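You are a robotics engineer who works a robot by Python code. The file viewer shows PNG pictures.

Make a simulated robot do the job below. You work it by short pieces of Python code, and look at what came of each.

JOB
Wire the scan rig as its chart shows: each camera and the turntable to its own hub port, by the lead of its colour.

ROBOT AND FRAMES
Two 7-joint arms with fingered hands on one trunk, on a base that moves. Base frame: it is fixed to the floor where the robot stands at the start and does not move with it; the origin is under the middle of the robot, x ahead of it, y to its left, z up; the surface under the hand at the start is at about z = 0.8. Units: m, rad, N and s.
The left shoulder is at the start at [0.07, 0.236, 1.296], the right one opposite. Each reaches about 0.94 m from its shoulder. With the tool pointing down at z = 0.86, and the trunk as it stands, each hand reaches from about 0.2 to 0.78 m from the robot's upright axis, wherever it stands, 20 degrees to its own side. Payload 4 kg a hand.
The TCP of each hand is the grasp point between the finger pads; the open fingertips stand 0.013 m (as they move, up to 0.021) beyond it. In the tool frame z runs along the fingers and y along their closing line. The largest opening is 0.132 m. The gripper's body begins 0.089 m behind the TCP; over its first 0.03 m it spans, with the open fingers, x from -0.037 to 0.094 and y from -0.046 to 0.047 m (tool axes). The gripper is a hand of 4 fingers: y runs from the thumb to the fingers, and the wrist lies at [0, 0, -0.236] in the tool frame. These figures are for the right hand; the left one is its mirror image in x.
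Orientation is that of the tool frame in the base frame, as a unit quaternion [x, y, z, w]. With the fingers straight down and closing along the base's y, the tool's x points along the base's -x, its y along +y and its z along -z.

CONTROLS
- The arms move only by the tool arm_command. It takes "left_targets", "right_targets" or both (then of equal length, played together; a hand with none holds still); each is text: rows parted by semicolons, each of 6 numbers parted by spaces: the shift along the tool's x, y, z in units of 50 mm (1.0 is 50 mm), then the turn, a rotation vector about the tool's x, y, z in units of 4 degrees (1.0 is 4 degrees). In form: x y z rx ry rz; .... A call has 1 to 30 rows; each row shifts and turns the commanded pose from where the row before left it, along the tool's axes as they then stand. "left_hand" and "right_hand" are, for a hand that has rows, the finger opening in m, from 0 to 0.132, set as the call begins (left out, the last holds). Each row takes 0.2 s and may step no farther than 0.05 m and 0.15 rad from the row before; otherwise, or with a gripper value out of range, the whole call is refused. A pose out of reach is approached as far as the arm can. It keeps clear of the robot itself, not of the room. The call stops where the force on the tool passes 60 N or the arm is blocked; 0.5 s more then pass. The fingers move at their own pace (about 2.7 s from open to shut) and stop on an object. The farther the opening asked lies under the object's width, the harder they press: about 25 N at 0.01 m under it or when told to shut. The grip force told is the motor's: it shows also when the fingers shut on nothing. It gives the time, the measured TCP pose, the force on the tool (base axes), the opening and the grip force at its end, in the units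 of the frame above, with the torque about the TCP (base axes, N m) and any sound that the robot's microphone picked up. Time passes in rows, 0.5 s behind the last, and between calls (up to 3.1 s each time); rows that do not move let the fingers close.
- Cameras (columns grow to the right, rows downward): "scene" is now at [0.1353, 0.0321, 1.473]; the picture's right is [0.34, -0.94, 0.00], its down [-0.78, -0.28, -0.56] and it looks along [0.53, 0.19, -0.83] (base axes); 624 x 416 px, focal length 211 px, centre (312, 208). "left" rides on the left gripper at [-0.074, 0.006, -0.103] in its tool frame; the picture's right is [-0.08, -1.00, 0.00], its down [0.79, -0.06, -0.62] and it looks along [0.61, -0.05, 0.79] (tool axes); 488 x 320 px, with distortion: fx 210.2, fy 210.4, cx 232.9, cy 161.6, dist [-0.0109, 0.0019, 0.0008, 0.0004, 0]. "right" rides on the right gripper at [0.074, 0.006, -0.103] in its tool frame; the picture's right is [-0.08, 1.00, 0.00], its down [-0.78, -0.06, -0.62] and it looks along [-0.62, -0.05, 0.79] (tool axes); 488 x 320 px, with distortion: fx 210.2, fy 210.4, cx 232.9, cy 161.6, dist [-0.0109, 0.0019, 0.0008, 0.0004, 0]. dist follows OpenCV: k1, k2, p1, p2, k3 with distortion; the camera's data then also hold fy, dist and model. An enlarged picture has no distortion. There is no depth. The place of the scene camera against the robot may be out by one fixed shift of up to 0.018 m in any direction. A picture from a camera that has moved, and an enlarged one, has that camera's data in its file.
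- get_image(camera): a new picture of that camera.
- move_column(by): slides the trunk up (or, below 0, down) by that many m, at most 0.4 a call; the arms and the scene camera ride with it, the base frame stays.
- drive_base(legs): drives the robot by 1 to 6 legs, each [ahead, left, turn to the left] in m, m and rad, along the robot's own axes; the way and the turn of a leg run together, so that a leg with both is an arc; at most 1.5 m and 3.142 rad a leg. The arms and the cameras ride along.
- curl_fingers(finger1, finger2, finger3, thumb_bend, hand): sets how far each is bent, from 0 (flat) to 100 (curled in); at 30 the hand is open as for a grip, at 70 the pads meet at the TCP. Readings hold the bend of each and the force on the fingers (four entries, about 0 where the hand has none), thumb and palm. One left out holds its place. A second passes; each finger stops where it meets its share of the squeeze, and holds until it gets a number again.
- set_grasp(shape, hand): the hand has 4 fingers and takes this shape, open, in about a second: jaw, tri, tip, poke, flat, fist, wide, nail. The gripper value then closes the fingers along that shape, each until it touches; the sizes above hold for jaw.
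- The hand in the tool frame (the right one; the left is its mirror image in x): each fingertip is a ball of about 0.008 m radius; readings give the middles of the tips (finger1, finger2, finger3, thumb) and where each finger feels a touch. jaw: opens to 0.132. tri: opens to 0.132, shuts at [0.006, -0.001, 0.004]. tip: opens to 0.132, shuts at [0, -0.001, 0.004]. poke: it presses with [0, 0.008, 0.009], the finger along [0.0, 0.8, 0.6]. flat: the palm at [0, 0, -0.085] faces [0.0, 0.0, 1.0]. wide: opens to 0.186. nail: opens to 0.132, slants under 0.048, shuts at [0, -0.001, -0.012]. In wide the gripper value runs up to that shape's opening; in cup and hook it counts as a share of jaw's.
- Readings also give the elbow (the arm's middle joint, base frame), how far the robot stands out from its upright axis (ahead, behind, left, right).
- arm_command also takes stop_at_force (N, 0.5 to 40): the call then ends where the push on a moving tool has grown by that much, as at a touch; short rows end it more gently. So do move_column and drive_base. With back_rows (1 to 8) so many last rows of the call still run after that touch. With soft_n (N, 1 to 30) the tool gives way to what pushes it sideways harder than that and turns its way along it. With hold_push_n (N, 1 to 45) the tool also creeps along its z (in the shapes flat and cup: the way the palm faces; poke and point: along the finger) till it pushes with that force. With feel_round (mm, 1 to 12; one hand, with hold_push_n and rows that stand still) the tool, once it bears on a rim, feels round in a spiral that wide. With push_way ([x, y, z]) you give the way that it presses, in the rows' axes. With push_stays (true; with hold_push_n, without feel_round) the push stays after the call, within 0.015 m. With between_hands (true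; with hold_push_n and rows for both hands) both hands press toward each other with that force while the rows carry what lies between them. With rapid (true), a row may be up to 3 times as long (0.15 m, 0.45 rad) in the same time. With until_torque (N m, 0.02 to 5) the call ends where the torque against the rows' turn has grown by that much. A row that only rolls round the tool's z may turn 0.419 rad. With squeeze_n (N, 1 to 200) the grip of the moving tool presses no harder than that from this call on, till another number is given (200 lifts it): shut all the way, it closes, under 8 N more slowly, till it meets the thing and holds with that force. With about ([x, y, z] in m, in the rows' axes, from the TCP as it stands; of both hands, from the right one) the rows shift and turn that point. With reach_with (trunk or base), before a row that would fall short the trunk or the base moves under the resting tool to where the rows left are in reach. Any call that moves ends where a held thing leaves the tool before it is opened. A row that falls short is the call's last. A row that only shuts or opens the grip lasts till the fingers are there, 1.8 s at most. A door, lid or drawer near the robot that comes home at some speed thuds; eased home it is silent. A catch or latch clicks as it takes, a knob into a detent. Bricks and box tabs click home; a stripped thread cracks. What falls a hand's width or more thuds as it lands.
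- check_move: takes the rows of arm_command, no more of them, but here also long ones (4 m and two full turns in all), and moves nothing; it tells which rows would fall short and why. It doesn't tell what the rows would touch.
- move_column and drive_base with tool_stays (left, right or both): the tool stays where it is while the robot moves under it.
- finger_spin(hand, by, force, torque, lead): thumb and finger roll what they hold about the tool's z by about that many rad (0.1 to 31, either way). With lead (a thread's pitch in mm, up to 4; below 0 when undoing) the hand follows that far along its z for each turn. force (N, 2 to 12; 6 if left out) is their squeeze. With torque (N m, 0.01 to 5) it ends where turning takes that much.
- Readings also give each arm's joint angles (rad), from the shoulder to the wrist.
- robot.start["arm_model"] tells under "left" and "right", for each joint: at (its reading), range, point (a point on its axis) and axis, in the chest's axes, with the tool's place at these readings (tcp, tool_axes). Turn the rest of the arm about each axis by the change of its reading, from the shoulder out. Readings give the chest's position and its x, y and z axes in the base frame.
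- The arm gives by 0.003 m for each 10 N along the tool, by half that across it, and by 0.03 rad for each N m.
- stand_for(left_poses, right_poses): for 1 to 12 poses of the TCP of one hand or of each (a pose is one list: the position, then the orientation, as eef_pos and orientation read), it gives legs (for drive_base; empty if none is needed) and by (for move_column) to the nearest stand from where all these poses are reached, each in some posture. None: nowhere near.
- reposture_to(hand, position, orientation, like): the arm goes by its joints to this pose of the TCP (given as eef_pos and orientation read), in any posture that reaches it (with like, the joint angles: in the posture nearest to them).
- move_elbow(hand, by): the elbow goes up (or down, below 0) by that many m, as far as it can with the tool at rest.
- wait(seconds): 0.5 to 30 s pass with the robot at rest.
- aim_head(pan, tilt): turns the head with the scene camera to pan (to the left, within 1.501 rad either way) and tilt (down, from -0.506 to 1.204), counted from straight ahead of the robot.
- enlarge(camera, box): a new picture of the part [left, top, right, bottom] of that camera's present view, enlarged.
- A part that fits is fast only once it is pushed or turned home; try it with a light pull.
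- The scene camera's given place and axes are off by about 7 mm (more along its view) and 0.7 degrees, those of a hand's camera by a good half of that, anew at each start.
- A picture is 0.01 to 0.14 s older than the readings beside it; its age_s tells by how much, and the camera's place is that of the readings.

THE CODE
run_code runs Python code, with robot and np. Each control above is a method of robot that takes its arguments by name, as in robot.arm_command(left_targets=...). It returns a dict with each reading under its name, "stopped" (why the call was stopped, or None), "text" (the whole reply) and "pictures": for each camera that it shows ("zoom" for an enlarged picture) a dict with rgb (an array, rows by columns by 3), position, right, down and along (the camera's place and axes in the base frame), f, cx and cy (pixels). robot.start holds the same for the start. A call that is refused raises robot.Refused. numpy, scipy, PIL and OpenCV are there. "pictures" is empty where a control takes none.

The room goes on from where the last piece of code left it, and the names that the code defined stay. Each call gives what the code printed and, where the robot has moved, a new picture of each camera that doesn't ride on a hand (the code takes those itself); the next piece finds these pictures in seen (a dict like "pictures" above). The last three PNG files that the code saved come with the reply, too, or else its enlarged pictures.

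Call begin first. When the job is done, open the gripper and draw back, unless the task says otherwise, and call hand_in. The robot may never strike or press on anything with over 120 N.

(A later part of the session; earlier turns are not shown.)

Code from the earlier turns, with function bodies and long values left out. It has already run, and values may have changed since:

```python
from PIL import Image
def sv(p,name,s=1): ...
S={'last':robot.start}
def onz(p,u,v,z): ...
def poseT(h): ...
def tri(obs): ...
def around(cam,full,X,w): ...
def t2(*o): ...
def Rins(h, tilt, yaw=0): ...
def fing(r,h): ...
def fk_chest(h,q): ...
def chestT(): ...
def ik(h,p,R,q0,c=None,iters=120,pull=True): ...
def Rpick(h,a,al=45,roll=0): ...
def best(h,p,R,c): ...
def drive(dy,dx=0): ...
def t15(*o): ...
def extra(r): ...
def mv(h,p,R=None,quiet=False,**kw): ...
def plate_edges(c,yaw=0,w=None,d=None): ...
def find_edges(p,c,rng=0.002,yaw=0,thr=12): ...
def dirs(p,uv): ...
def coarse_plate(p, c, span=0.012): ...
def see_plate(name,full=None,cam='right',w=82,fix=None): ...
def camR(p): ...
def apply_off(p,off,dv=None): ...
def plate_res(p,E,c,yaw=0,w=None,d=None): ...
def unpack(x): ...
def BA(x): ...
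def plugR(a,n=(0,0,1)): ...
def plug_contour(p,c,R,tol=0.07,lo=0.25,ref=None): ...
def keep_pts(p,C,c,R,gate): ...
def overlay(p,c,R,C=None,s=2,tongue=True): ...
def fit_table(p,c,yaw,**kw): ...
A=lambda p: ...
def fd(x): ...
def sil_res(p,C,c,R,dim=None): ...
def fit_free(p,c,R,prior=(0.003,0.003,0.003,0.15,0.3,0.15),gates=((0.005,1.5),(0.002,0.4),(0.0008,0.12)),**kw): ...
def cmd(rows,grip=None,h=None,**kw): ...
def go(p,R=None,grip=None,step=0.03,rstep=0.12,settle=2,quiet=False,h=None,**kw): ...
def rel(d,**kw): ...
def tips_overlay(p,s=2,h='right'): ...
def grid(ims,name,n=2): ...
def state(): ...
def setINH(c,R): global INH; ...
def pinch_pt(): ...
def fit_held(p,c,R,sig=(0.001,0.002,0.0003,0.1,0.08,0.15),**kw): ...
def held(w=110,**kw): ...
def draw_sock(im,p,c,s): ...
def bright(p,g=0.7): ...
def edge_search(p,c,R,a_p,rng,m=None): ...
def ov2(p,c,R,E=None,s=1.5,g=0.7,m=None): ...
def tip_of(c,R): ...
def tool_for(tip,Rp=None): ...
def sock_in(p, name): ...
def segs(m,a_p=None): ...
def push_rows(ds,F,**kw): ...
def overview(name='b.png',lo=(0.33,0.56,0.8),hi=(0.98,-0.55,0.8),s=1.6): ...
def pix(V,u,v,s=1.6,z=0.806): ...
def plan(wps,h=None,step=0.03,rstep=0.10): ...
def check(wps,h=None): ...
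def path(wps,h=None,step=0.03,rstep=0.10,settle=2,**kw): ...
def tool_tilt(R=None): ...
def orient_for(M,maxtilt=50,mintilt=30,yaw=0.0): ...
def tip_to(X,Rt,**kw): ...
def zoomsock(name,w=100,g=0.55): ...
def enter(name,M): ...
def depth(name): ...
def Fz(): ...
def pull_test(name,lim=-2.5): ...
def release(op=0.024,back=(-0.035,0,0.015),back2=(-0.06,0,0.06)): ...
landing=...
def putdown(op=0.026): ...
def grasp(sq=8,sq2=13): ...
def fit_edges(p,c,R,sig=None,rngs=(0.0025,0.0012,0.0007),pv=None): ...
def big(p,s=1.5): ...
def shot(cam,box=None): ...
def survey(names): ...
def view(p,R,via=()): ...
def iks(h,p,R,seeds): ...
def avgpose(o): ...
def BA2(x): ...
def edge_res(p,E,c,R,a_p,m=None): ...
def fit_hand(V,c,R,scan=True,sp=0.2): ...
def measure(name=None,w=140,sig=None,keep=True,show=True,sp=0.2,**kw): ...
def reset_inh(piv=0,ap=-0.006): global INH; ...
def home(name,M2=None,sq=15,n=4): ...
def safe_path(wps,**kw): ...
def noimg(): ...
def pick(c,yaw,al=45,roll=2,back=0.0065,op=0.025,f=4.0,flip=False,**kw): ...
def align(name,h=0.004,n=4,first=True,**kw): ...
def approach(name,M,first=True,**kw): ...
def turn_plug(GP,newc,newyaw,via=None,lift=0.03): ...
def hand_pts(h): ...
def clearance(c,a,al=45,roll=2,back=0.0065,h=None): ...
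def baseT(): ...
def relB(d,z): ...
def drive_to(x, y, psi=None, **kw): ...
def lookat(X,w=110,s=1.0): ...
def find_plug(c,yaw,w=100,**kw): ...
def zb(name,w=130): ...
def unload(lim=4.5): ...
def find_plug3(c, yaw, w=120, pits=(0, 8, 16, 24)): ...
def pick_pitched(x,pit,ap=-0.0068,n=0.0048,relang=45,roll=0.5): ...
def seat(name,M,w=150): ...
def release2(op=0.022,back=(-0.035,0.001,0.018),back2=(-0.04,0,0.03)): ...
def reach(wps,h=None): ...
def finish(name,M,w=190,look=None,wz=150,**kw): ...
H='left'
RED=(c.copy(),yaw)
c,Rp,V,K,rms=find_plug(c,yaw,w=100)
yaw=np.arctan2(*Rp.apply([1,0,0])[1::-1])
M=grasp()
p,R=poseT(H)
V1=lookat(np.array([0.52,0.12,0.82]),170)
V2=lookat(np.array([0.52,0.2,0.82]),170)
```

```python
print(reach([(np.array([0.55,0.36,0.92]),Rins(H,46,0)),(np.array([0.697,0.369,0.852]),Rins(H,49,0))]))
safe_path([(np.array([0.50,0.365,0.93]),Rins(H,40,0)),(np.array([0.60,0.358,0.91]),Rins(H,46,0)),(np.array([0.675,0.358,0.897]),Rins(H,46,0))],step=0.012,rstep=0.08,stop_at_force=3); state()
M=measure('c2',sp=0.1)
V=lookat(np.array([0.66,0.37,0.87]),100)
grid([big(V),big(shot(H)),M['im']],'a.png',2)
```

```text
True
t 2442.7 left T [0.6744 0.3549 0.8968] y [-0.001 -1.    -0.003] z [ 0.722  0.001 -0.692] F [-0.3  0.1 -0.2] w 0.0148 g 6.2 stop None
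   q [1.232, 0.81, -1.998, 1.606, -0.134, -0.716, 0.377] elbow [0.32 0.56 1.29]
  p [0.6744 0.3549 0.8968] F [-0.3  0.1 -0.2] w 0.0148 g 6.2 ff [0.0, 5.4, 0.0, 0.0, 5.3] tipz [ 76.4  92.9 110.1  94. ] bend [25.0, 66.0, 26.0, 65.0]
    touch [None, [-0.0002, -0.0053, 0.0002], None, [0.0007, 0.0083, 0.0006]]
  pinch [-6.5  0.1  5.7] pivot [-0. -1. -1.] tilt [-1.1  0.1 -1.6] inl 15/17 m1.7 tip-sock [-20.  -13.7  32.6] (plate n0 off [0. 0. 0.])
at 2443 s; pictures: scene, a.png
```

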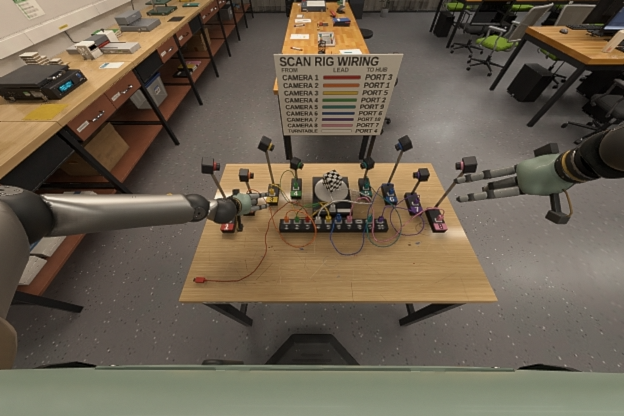

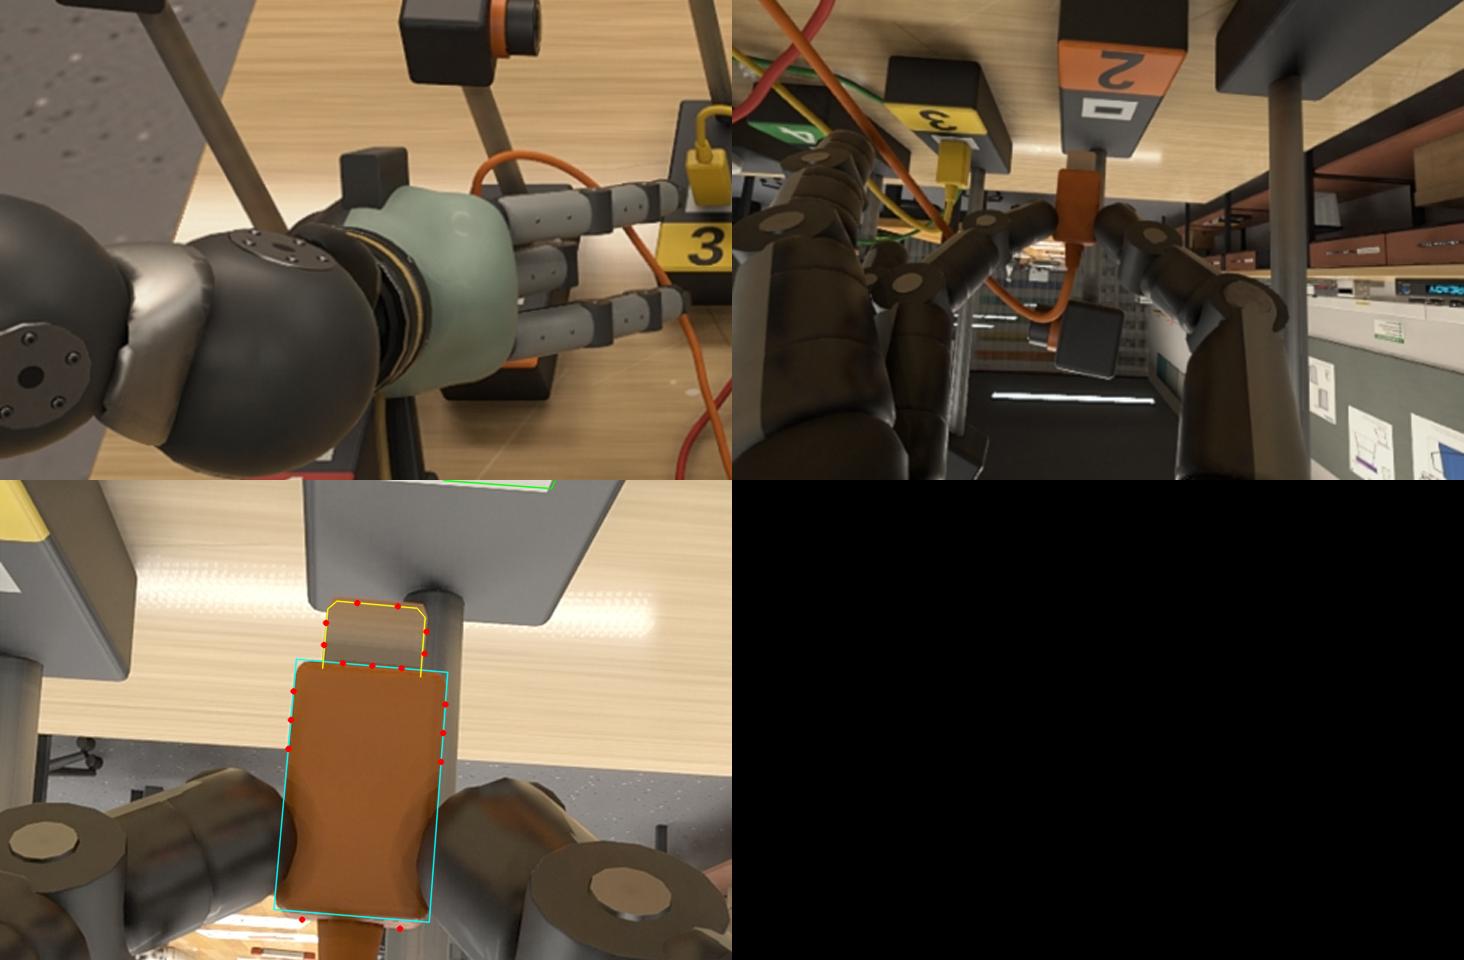

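```python
M=approach('c2',M,first=True,yaw=2.0); state()
V=lookat(np.array([0.68,0.38,0.87]),80)
grid([big(V),big(shot(H)),M['im']],'a.png',2)
```

```text
p [0.6937 0.369  0.8768] F [-0.4 -0.3 -1. ] w 0.0148 g 6.2 ff [0.0, 5.4, 0.0, 0.0, 5.4] tipz [58.8 73.3 92.3 73.5] bend [25.0, 66.0, 26.0, 65.0]
    touch [None, [-0.0002, -0.0045, -0.0007], None, [0.0003, 0.0085, 0.0007]]
  pinch [-6.2  0.1  5.9] pivot [-0. -3. -1.] tilt [-3.6 -2.4 -0.1] inl 18/19 m4.5 tip-sock [-1.5 -0.5 11.8] (plate n46 off [-0.3  0.3  0.9])
  pinch [-6.2  0.1  6. ] pivot [-0. -3. -1.] tilt [-3.2  0.1 -0.5] inl 18/19 m27.0 tip-sock [-0.1  0.4  4.2] (plate n52 off [-1.   0.9  1. ])
  tool tilt 48.3
  p [0.6929 0.3703 0.8689] F [ 0.2 -0.1 -0.8] w 0.0148 g 5.7 ff [0.0, 5.5, 0.0, 0.1, 5.4] tipz [49.7 65.4 84.6 65.8] bend [25.0, 66.0, 26.0, 65.0]
    touch [None, [-0.0002, -0.0046, -0.0001], None, [0.0004, 0.0075, 0.0011]]
at 2447 s; pictures: scene, a.png
```

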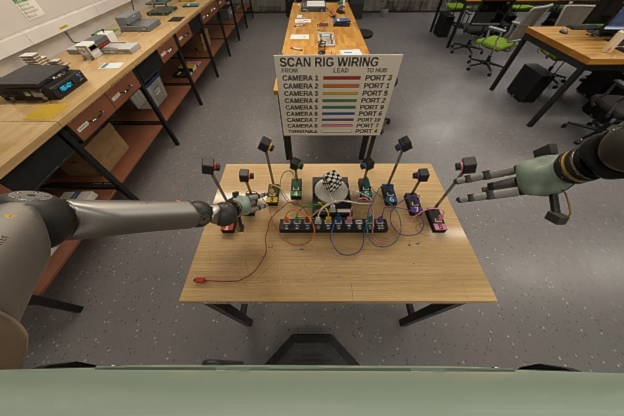

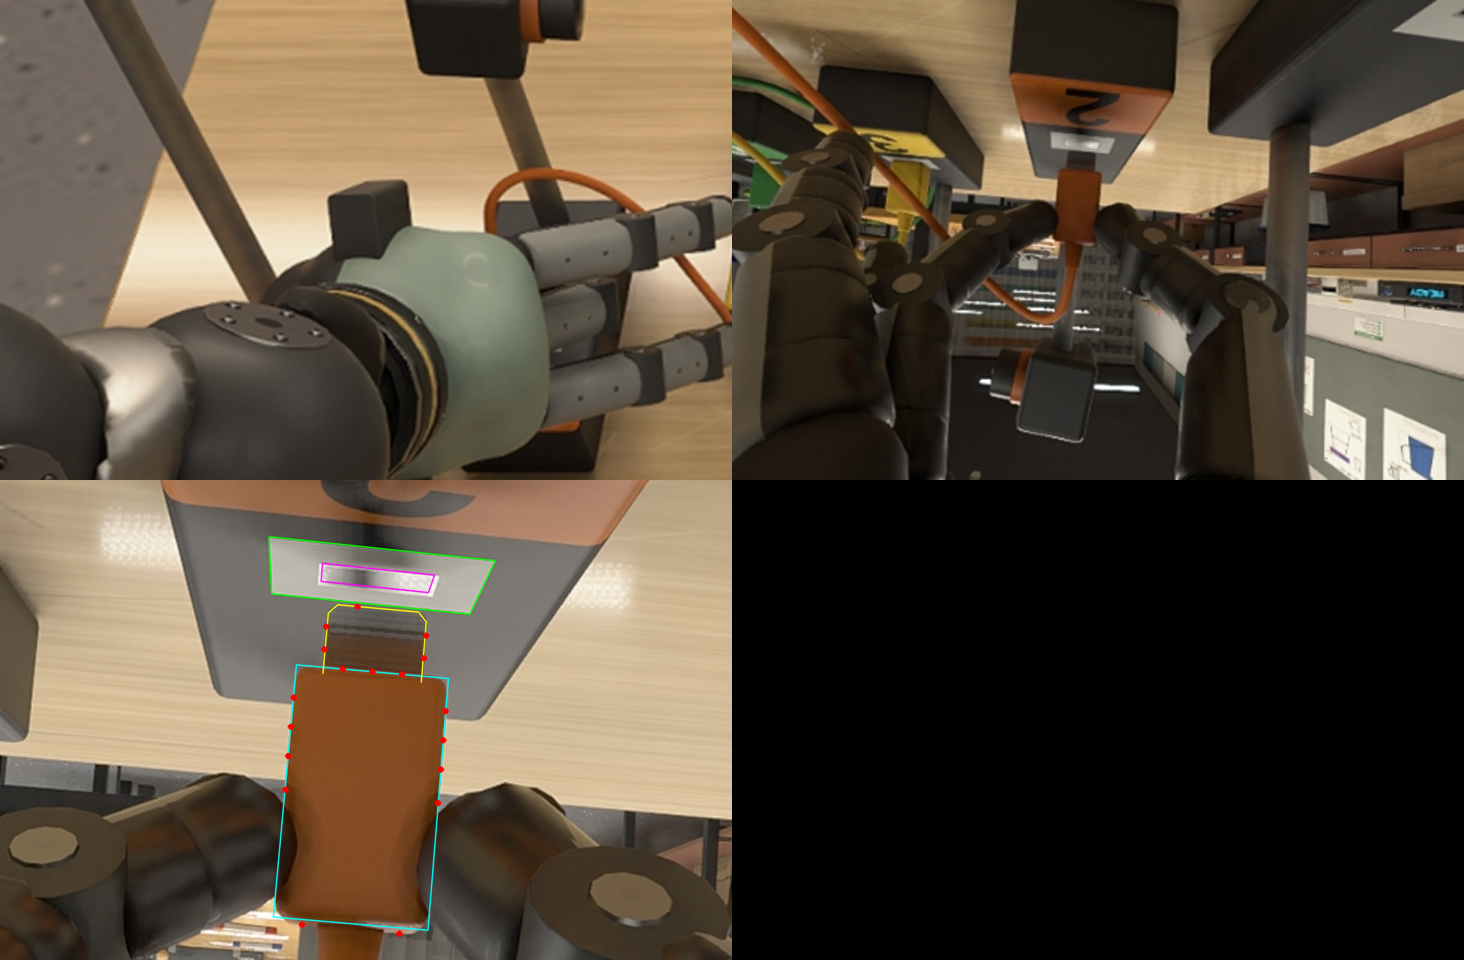

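```python
ok=finish('c2',M,op=0.021,back=(-0.035,-0.001,0.02),back2=(-0.04,-0.004,0.035))
```

```text
!! stopped in row 9 (left hand): the force on the tool changed by as much as was asked; the commanded pose now lies on the row's line, as far along as the tool got
  p [0.694  0.3703 0.862 ] F [ 0.4 -0.1  0.2] w 0.0147 g 8.4 ff [0.1, 7.7, 0.0, 0.0, 7.5] tipz [42.8 58.5 77.5 59. ] bend [25.0, 67.0, 26.0, 65.0]
    touch [None, [-0.0001, -0.0051, -0.0005], None, [0.0003, 0.0067, 0.0008]]
  pinch [-6.  0.  6.] pivot [-1. -1. -1.] tilt [-3.5  2.5 -0.4] inl 13/13 m0.0 tip-sock [ 1.  -0.  -1.9] (plate n45 off [0.3 1.4 0.7])
  plumb [0.5 0.3 0. ]
  p [0.6948 0.3707 0.8572] F [-1.7  0.5 11.7] w 0.0154 g 14.8 ff [0.0, 15.7, 0.1, 0.0, 16.4] tipz [38.3 54.6 73.2 54.2] bend [25.0, 67.0, 26.0, 66.0]
    touch [None, [-0.0009, -0.0057, 0.0], None, [-0.0004, 0.0064, -0.0007]]
  !! heard: snap
  p [0.696  0.3703 0.8538] F [-1.3  0.8 14.3] w 0.0155 g 15.3 ff [0.0, 16.2, 0.1, 0.0, 16.5] tipz [34.8 51.2 69.8 50.8] bend [25.0, 67.0, 26.0, 66.0]
    touch [None, [-0.0006, -0.0049, 0.0], None, [-0.0002, 0.0069, -0.0001]]
  p [0.6962 0.3702 0.8538] F [-1.8 -0.2 14.7] w 0.0155 g 15.4 ff [0.0, 16.2, 0.1, 0.0, 16.3] tipz [34.8 51.2 69.8 50.8] bend [25.0, 67.0, 26.0, 66.0]
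    touch [None, [-0.0006, -0.0048, -0.0003], None, [0.0001, 0.0071, -0.0007]]
snap True
  p [0.6962 0.37   0.8533] F [ 1.8 -0.5  2.8] w 0.0154 g 14.4 ff [0.0, 15.0, 0.0, 0.1, 14.5] tipz [34.3 50.7 69.  50.3] bend [25.0, 67.0, 26.0, 66.0]
    touch [None, [0.0002, -0.0052, 0.0006], None, [0.0002, 0.0068, -0.0004]]
  p [0.6924 0.3709 0.8511] F [-0.2  0.5 -0.7] w 0.0206 g 0.0 ff [0.1, 0.0, 0.0, 0.0, 0.1] tipz [43.4 48.2 77.9 47.6] bend [1.0, 64.0, 1.0, 63.0]
  p [0.6591 0.3691 0.8712] F [ 0.3  0.6 -0.2] w 0.0207 g 0.2 ff [0.0, 0.0, 0.0, 0.0, 0.1] tipz [63.5 68.3 98.  67.7] bend [1.0, 64.0, 1.0, 63.0]
  p [0.6197 0.3644 0.9053] F [0.5 0.2 0.2] w 0.0207 g 0.0 ff [0.1, 0.1, 0.1, 0.0, 0.1] tipz [ 97.6 102.4 132.1 101.8] bend [1.0, 64.0, 1.0, 63.0]
at 2467 s; pictures: scene, a.png
```

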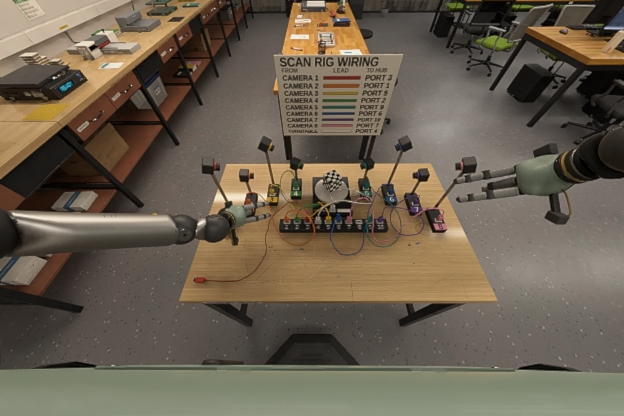

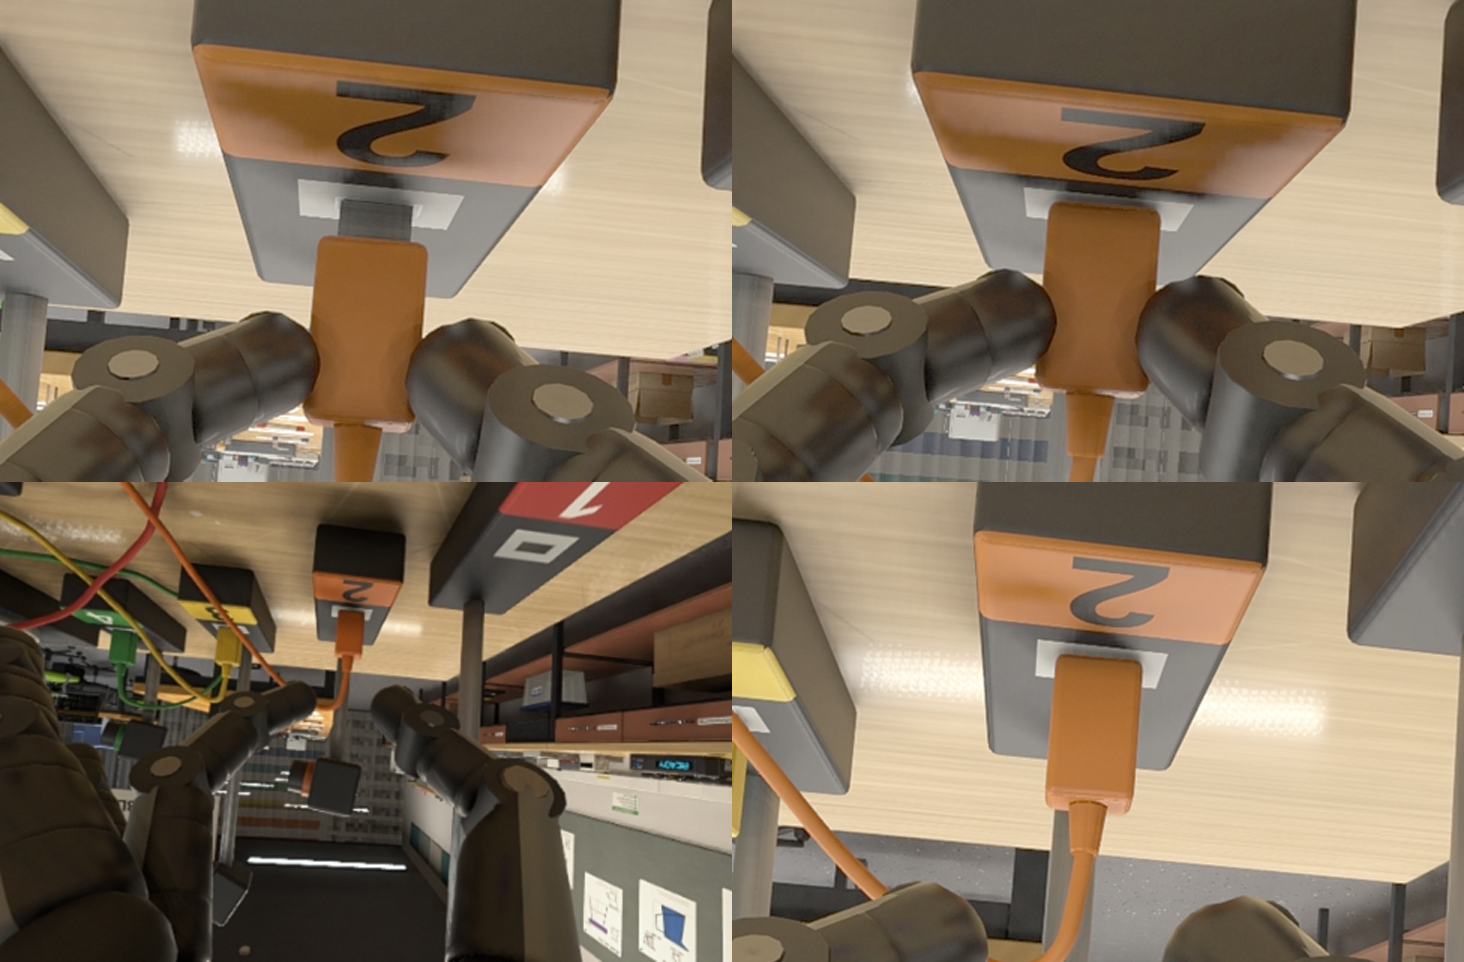

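```python
safe_path([(np.array([0.54,0.36,0.97]),Rins(H,42,0)),(relB((0.44,0.32),1.12),Rins(H,20,0))],step=0.02,rstep=0.08,stop_at_force=4); state()
F=shot('scene'); 
for (u,v,z) in [(150,85,0.8),(40,200,0.8),(5,240,0.8),(125,203,0.0),(45,298,0.0),(160,165,0.0)]:
    print((u,v),onz(F,u,v,z).round(2))
OV=overview('b.png'); sv(F,'a.png',2)
```

```text
t 2478.7 left T [0.4477 0.4197 1.1202] y [ 0.005 -1.    -0.001] z [ 0.344  0.003 -0.939] F [-0.4 -0.2  1.2] w 0.0207 g 0.2 stop None
   q [1.803, 1.325, -1.703, 2.423, -1.428, -0.206, 1.087] elbow [0.19 0.66 1.41]
  p [0.4477 0.4197 1.1202] F [-0.4 -0.2  1.2] w 0.0207 g 0.2 ff [0.1, 0.1, 0.0, 0.0, 0.0] tipz [322.5 315.3 339.  316.1] bend [1.0, 64.0, 1.0, 63.0]
(150, 85) [1.86 1.34 0.8 ]
(40, 200) [0.75 1.35 0.8 ]
(5, 240) [0.54 1.34 0.8 ]
(125, 203) [1.33 1.84 0.  ]
(45, 298) [0.5  1.97 0.  ]
(160, 165) [1.84 1.72 0.  ]
at 2479 s; pictures: scene, b.png, a.png
```

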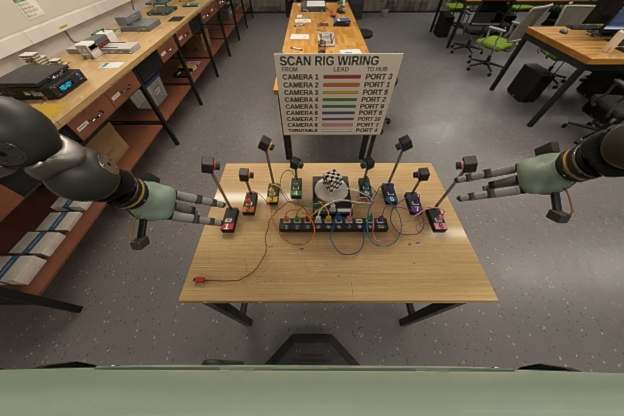

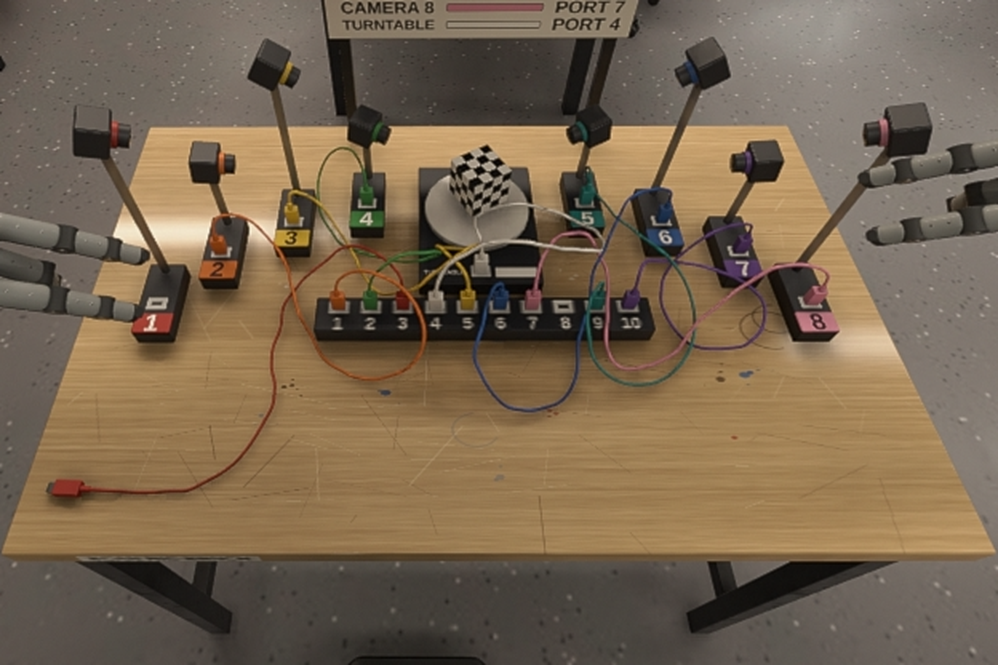

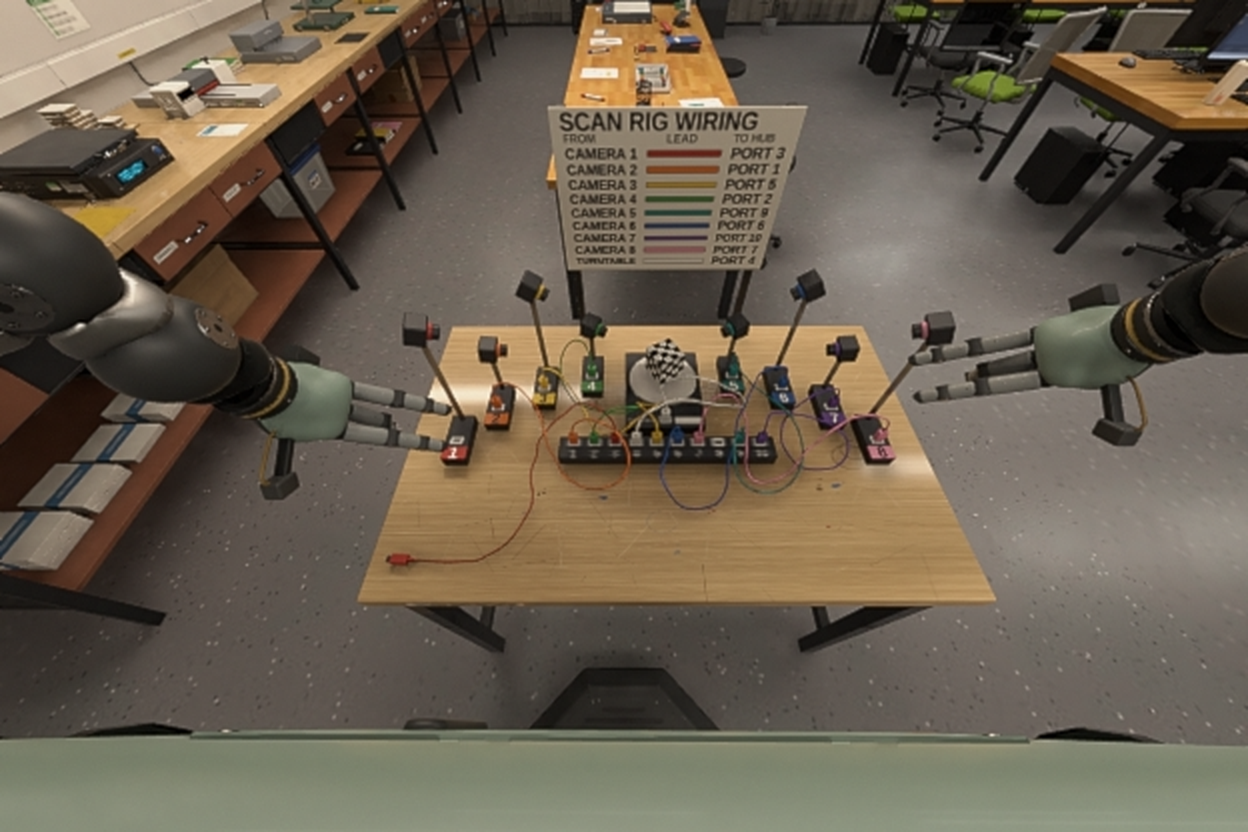

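```python
drive_to(0.01,-0.09,psi=0.0)
c,yaw=RED; a=np.array([np.cos(yaw),np.sin(yaw),0]); Rg=Rpick(H,a,45,1.0)
wps=[(np.array([0.42,0.36,1.05]),Rins(H,0,-45)),(np.array([0.39,0.44,0.98]),Rpick(H,a,15,0)),(np.r_[(c-0.016*a)[:2],0.90],Rg)]
print(reach(wps+[(np.r_[(c-0.01*a)[:2],0.813],Rg)]))
safe_path(wps,step=0.025,rstep=0.1,stop_at_force=5); state()
c,Rp,V,K,rms=find_plug(c,yaw,w=100); yaw=np.arctan2(*Rp.apply([1,0,0])[1::-1]); print(c,np.rad2deg(yaw),len(K),rms)
grid([ov2(V,c,Rp,K),landing(shot(H),c,Rp,al=45,roll=1,back=0.0065)],'a.png',2)
```

```text
base (array([ 0.0074, -0.0895]), -0.01200000000000001) None [0.51, 0.288, 0.631, 0.654]
True
t 2495.6 left T [0.383  0.4768 0.8983] y [-0.999  0.046  0.021] z [ 0.017  0.704 -0.71 ] F [-0.8  0.3  0.2] w 0.0207 g 0.1 stop None
   q [1.333, 1.033, -2.162, 1.737, -1.435, -0.805, -0.63] elbow [0.27 0.43 1.33]
  p [0.383  0.4768 0.8983] F [-0.8  0.3  0.2] w 0.0207 g 0.1 ff [0.0, 0.0, 0.0, 0.0, 0.0] tipz [124.1  94.3  92.8  94.5] bend [1.0, 64.0, 1.0, 63.0]
[0.3829 0.4929 0.806 ] 87.54347862562207 25 0.07500234157785564
at 2496 s; pictures: scene, a.png
```

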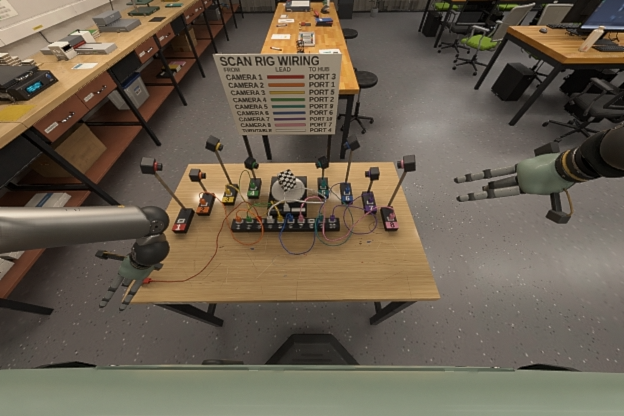

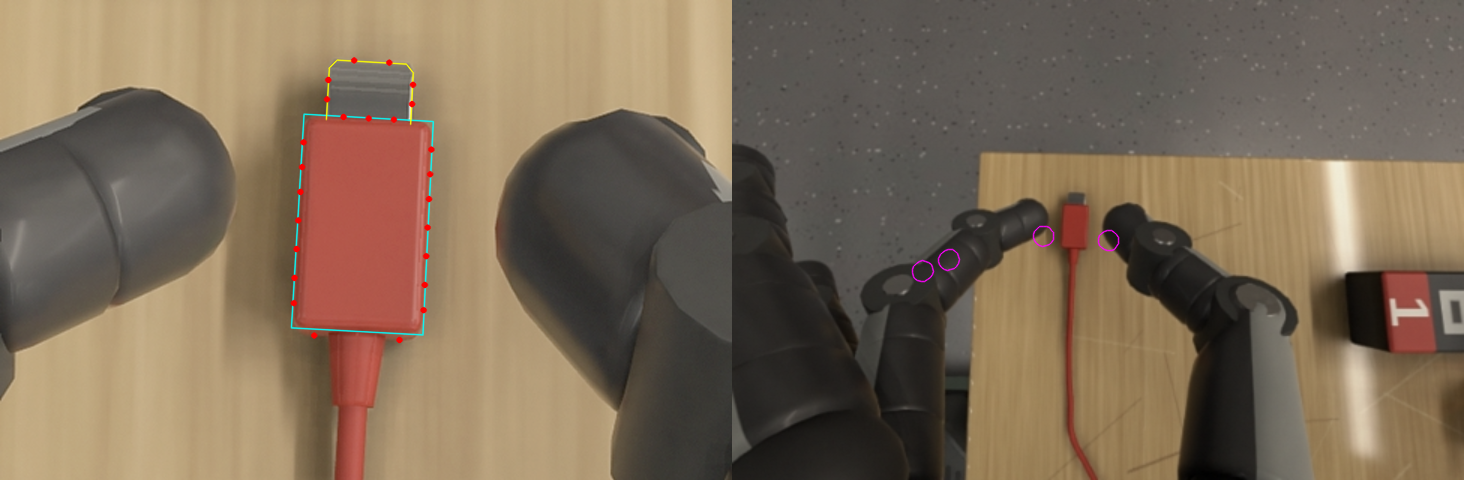

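```python
GP=pick(c,yaw,al=45,roll=1.0,op=0.024,f=4.0); M=grasp()
grid([M['im'],big(M['full'])],'a.png',2)
```

```text
plug [0.3829 0.493  0.806 ] yaw 87.5
  !! stopped in row 9 (left hand): the force on the tool changed by as much as was asked; the commanded pose now lies on the row's line, as far along as the tool got
  p [0.3832 0.4811 0.8144] F [-0.4  1.1  1.8] w 0.0242 g 0.0 ff [0.1, 0.0, 0.1, 0.0, 1.8] tipz [39.6 10.2  7.9 12. ] bend [1.0, 63.0, 1.0, 62.0]
    touch [None, None, None, [0.0061, -0.0025, 0.0119]]
  pinch before closing [-5.6 -0.3  4.9] rms 0.05
  p [0.3847 0.4832 0.8148] F [ 0.8 -0.2  2.4] w 0.0132 g 8.3 ff [0.0, 5.1, 0.0, 0.0, 7.3] tipz [32.1 10.8 -1.3 11.9] bend [19.0, 67.0, 19.0, 65.0]
    touch [None, [-0.0002, -0.0058, -0.0006], None, [0.0019, 0.0052, 0.0037]]
  p [0.3835 0.485  0.8356] F [0.  0.4 0.6] w 0.0124 g 5.7 ff [0.0, 6.2, 0.0, 0.0, 6.3] tipz [50.2 31.4 16.9 32.5] bend [25.0, 66.0, 25.0, 65.0]
    touch [None, [0.0006, -0.0056, -0.0006], None, [-0.0005, 0.0081, 0.0008]]
  pinch [-6.2  0.9  5.9] pivot [-0. -1. -1.] tilt [ 71.  -68.3 -72.9] inl 17/17 m4.1
  rel. table [-0.3 -1.3 -1. ]
at 2507 s; pictures: scene, a.png
```

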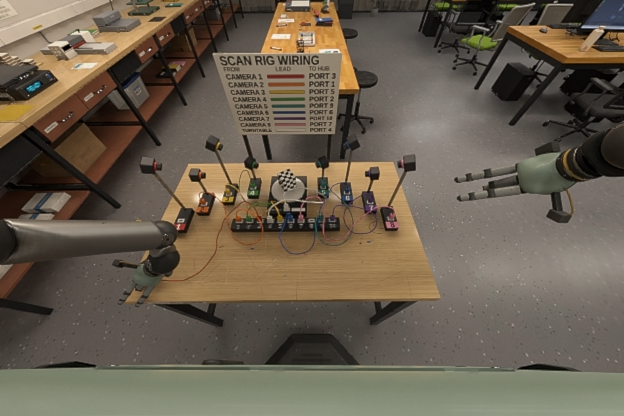

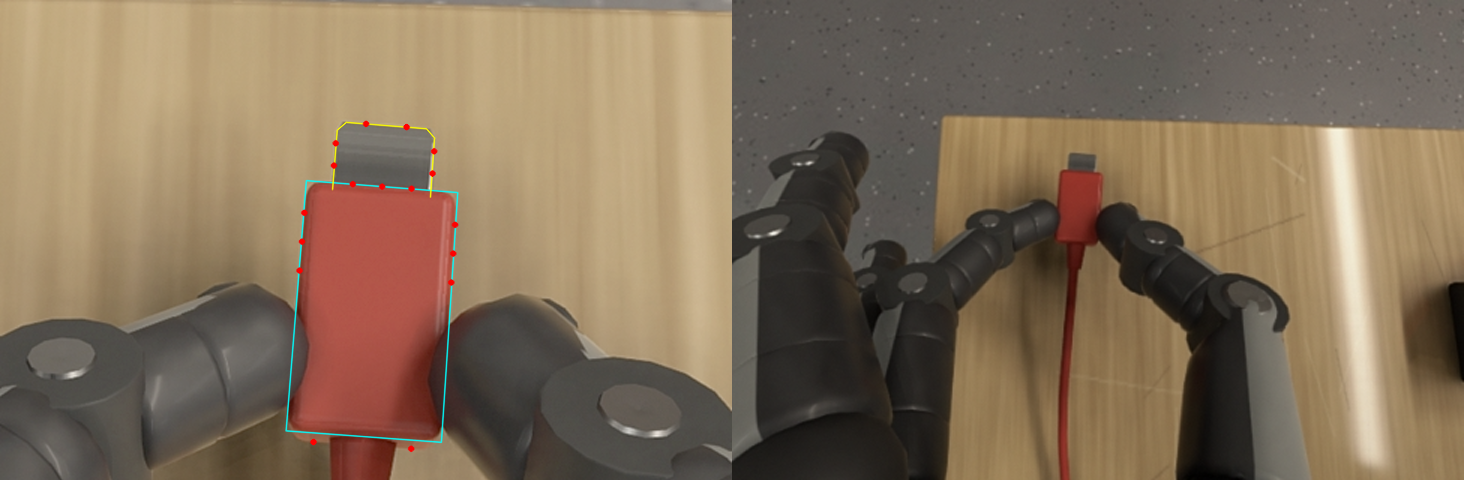

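```python
p,R=poseT(H)
safe_path([(p+[0,0,0.04],R),(np.array([0.40,0.46,0.92]),Rpick(H,[0,1,0],12,0)),(np.array([0.42,0.44,0.92]),Rins(H,0,-40)),(np.array([0.46,0.43,0.92]),Rins(H,20,0))],step=0.015,rstep=0.08,stop_at_force=4); state()
drive_to(0.01,0.17,psi=0.0,tool_stays='left'); state(); print(S['last']['left_joint angles'])
V=lookat(np.array([0.55,0.35,0.83]),150)
grid([big(V),big(shot(H))],'a.png',2)
```

```text
t 2516.7 left T [0.4612 0.4285 0.9192] y [-0.001 -1.    -0.001] z [ 0.336  0.001 -0.942] F [-0.   0.3 -0.4] w 0.0126 g 5.9 stop None
   q [1.269, 1.532, -1.847, 1.801, -0.665, -0.209, 0.18] elbow [0.12 0.49 1.37]
  p [0.4612 0.4285 0.9192] F [-0.   0.3 -0.4] w 0.0126 g 5.9 ff [0.1, 6.2, 0.1, 0.1, 6.3] tipz [108.1 113.  123.2 115.8] bend [25.0, 66.0, 25.0, 65.0]
    touch [None, [0.0005, -0.0056, -0.0007], None, [-0.0002, 0.0076, 0.0005]]
base (array([0.0102, 0.1721]), 0.006000000000000005) None [0.51, 0.288, 0.591, 0.652]
  p [0.4613 0.4288 0.9194] F [ 0.4  0.4 -0.7] w 0.0128 g 5.8 ff [0.1, 6.4, 0.1, 0.1, 6.5] tipz [108.6 113.5 123.7 115.6] bend [25.0, 67.0, 27.0, 65.0]
    touch [None, [0.0004, -0.0042, -0.0014], None, [-0.0004, 0.0079, 0.0003]]
[1.299, 1.026, -1.861, 2.126, -0.963, -0.679, 0.927]
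at 2523 s; pictures: scene, a.png
```

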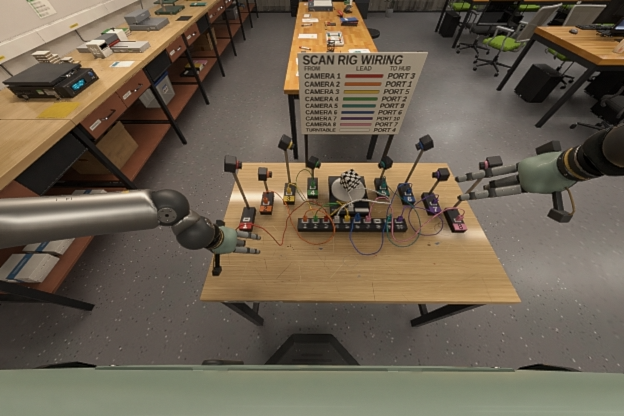

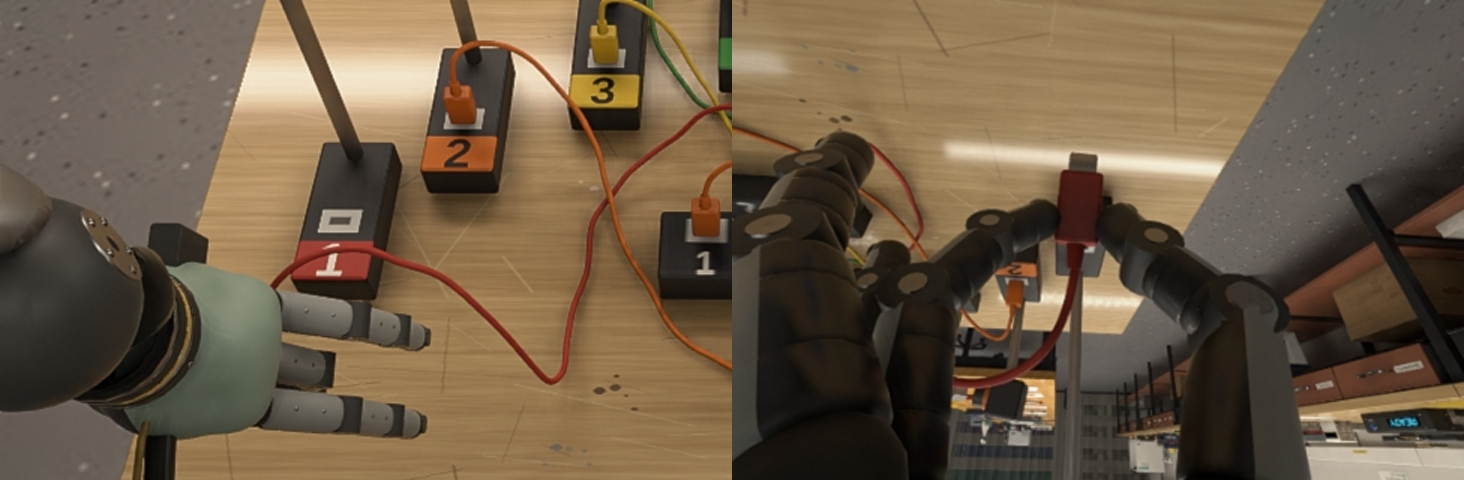

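```python
safe_path([(np.array([0.53,0.437,0.91]),Rins(H,44,0)),(np.array([0.592,0.439,0.898]),Rins(H,46,0))],step=0.012,rstep=0.08,stop_at_force=3); state()
M=measure('c1',sp=0.1)
M=approach('c1',M,first=True); state()
V=lookat(np.array([0.62,0.38,0.86]),110)
grid([big(V),big(shot(H)),M['im']],'a.png',2)
```

```text
t 2529.0 left T [0.5916 0.4372 0.8989] y [-0.002 -1.    -0.001] z [ 0.722 -0.001 -0.692] F [ 0.6  0.  -0.2] w 0.0128 g 5.1 stop None
   q [1.147, 0.988, -1.988, 1.869, 0.03, -0.84, 0.197] elbow [0.27 0.68 1.29]
  p [0.5916 0.4372 0.8989] F [ 0.6  0.  -0.2] w 0.0128 g 5.1 ff [0.0, 6.3, 0.1, 0.1, 6.4] tipz [ 79.9  94.4 112.9  96.3] bend [25.0, 67.0, 27.0, 65.0]
    touch [None, [-0.0001, -0.0038, -0.0009], None, [-0.0012, 0.0074, 0.0008]]
  pinch [-6.1  0.9  5.8] pivot [-0. -2. -2.] tilt [-0.8 -0.2 -1.9] inl 17/17 m3.8 tip-sock [-17.9  -0.2  35.2] (plate n0 off [0. 0. 0.])
  p [0.6111 0.4391 0.8771] F [-0.3 -0.1  0.2] w 0.0128 g 5.4 ff [0.0, 6.4, 0.0, 0.0, 6.3] tipz [60.7 73.8 94.  73.9] bend [25.0, 67.0, 27.0, 65.0]
    touch [None, [-0.0004, -0.0058, 0.0007], None, [-0.0001, 0.0082, 0.0004]]
  pinch [-5.9  0.9  5.9] pivot [-1. -3. -2.] tilt [-1.6 -0.4  0.2] inl 17/17 m2.4 tip-sock [ 2.2 -0.9 12.3] (plate n35 off [-0.6  1.4  1.2])
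  pinch [-6.   0.9  5.9] pivot [-1. -2. -2.] tilt [-2.1  0.5  0.2] inl 17/17 m26.7 tip-sock [-0.4  0.3  2.5] (plate n46 off [-0.2  1.3  0.6])
  tool tilt 47.4
  p [0.6084 0.4401 0.8666] F [ 0.5  0.1 -0.4] w 0.0128 g 5.7 ff [0.0, 6.4, 0.0, 0.0, 6.4] tipz [50.1 63.4 83.6 63.4] bend [25.0, 67.0, 27.0, 65.0]
    touch [None, [-0.0003, -0.005, 0.0004], None, [-0.0009, 0.0084, 0.0004]]
at 2533 s; pictures: scene, a.png
```

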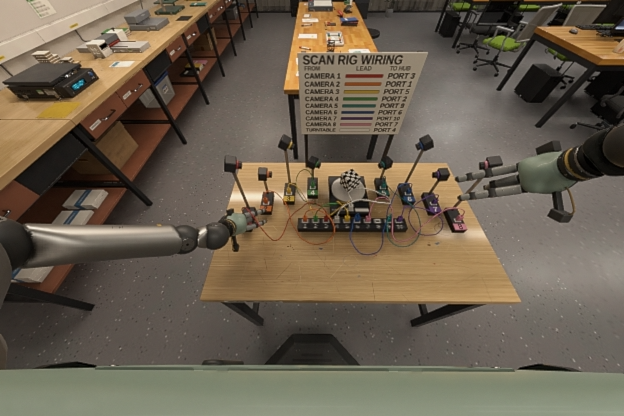

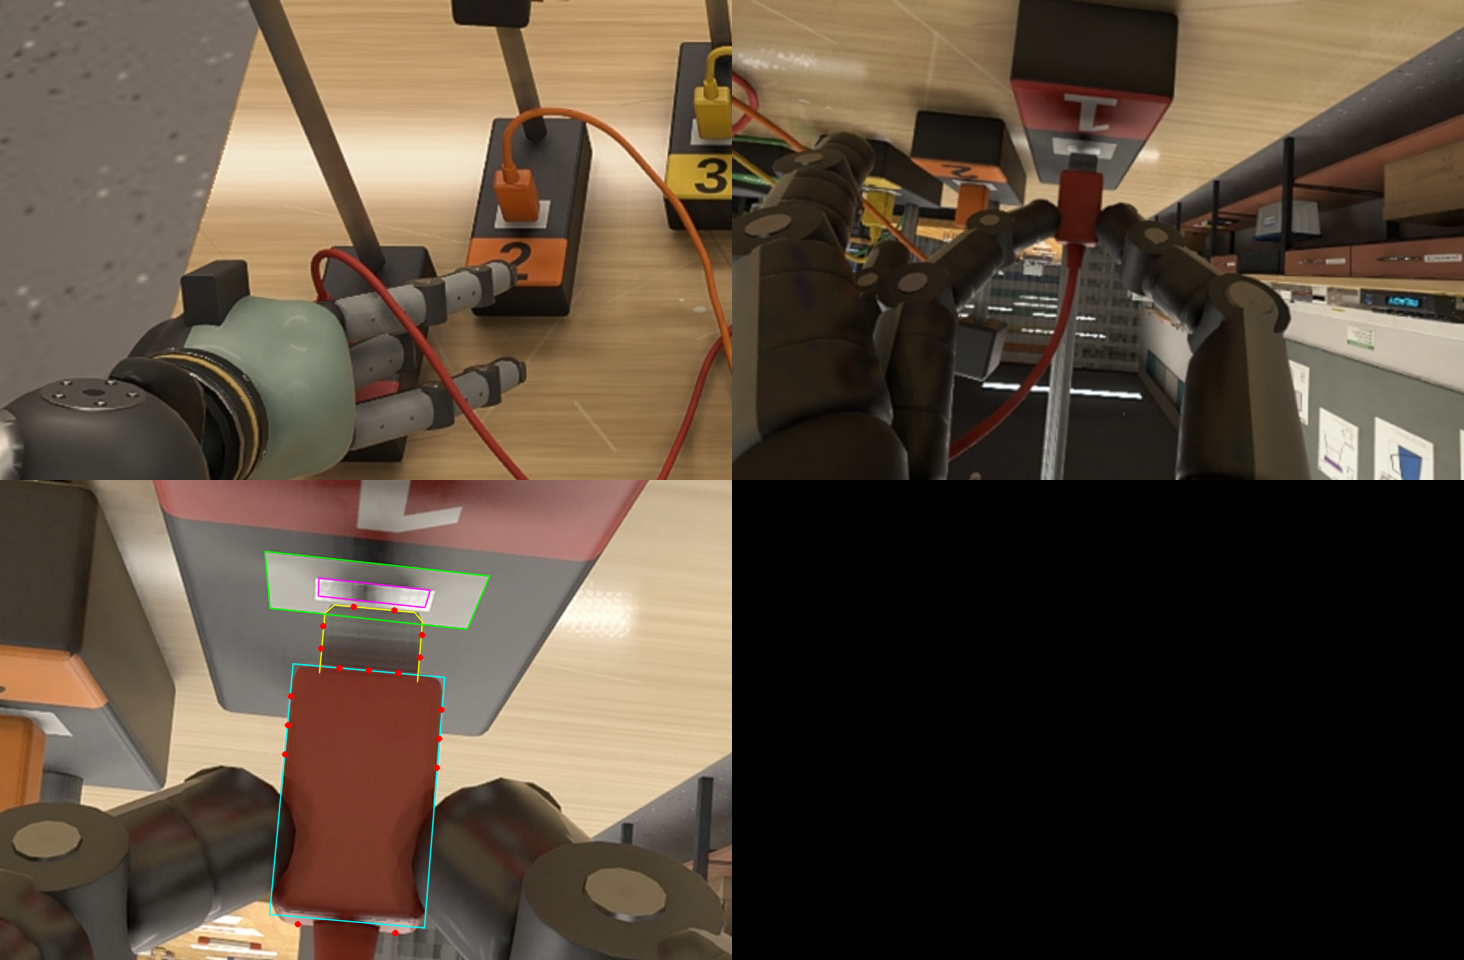

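```python
M['d']=M['d']*[0.7,0.6,1]
ok=seat('c1',M,w=190)
a0=np.array(Image.open('a.png'))
V=lookat(np.array([0.60,0.38,0.86]),120)
Image.fromarray(np.vstack([a0,np.hstack([big(shot(H))[:480],big(V)[:480]])])).save('a.png')
```

```text
!! stopped in row 7 (left hand): the force on the tool changed by as much as was asked; the commanded pose now lies on the row's line, as far along as the tool got
  p [0.609  0.4388 0.8616] F [0.3 0.4 0. ] w 0.0129 g 7.7 ff [0.0, 7.6, 0.1, 0.1, 7.8] tipz [43.9 58.3 78.6 58.7] bend [26.0, 67.0, 27.0, 65.0]
    touch [None, [0.0, -0.0047, 0.0005], None, [0.0004, 0.0066, 0.001]]
  pinch [-6.1  1.   6. ] pivot [-1. -0. -2.] tilt [-1.8  2.6  0.2] inl 11/11 m0.0 tip-sock [ 0.7 -0.3 -1.8] (plate n45 off [0.4 0.7 0. ])
  plumb [0.8 0.3 0. ]
  p [0.6098 0.4378 0.8563] F [-1.8  0.3 11.2] w 0.0137 g 15.1 ff [0.1, 15.0, 0.0, 0.0, 15.5] tipz [39.2 53.3 73.  53.8] bend [27.0, 68.0, 26.0, 65.0]
    touch [None, [0.0002, -0.0052, -0.0007], None, [-0.0003, 0.006, -0.0005]]
  !! heard: snap
  p [0.6092 0.438  0.8529] F [-1.6  1.3 13.5] w 0.0138 g 14.7 ff [0.0, 15.5, 0.0, 0.0, 16.3] tipz [35.8 49.9 69.7 50.4] bend [27.0, 68.0, 26.0, 65.0]
    touch [None, [0.0002, -0.0047, -0.0001], None, [-0.0006, 0.006, 0.0003]]
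  p [0.6093 0.4379 0.8528] F [-2.   1.7 13.1] w 0.0138 g 15.0 ff [0.0, 15.7, 0.0, 0.0, 16.4] tipz [35.7 49.8 69.6 50.3] bend [27.0, 68.0, 26.0, 65.0]
    touch [None, [0.0004, -0.0044, -0.0004], None, [0.0004, 0.0062, 0.001]]
snap True
  p [0.6095 0.4367 0.8521] F [1.  0.6 2.7] w 0.0136 g 15.2 ff [0.0, 14.2, 0.1, 0.0, 14.2] tipz [34.9 49.  68.6 49. ] bend [27.0, 68.0, 26.0, 65.0]
    touch [None, [-0.0003, -0.0057, 0.0001], None, [0.0, 0.0065, -0.0005]]
Traceback (most recent call last):
  File "code264", line 5, in <module>
    Image.fromarray(np.vstack([a0,np.hstack([big(shot(H))[:480],big(V)[:480]])])).save('a.png')
                    ~~~~~~~~~^^^^^^^^^^^^^^^^^^^^^^^^^^^^^^^^^^^^^^^^^^^^^^^^^^^
ValueError: all the input array dimensions except for the concatenation axis must match exactly, but along dimension 1, the array at index 0 has size 1464 and the array at index 1 has size 1668
at 2545 s; pictures: scene, a.png
```

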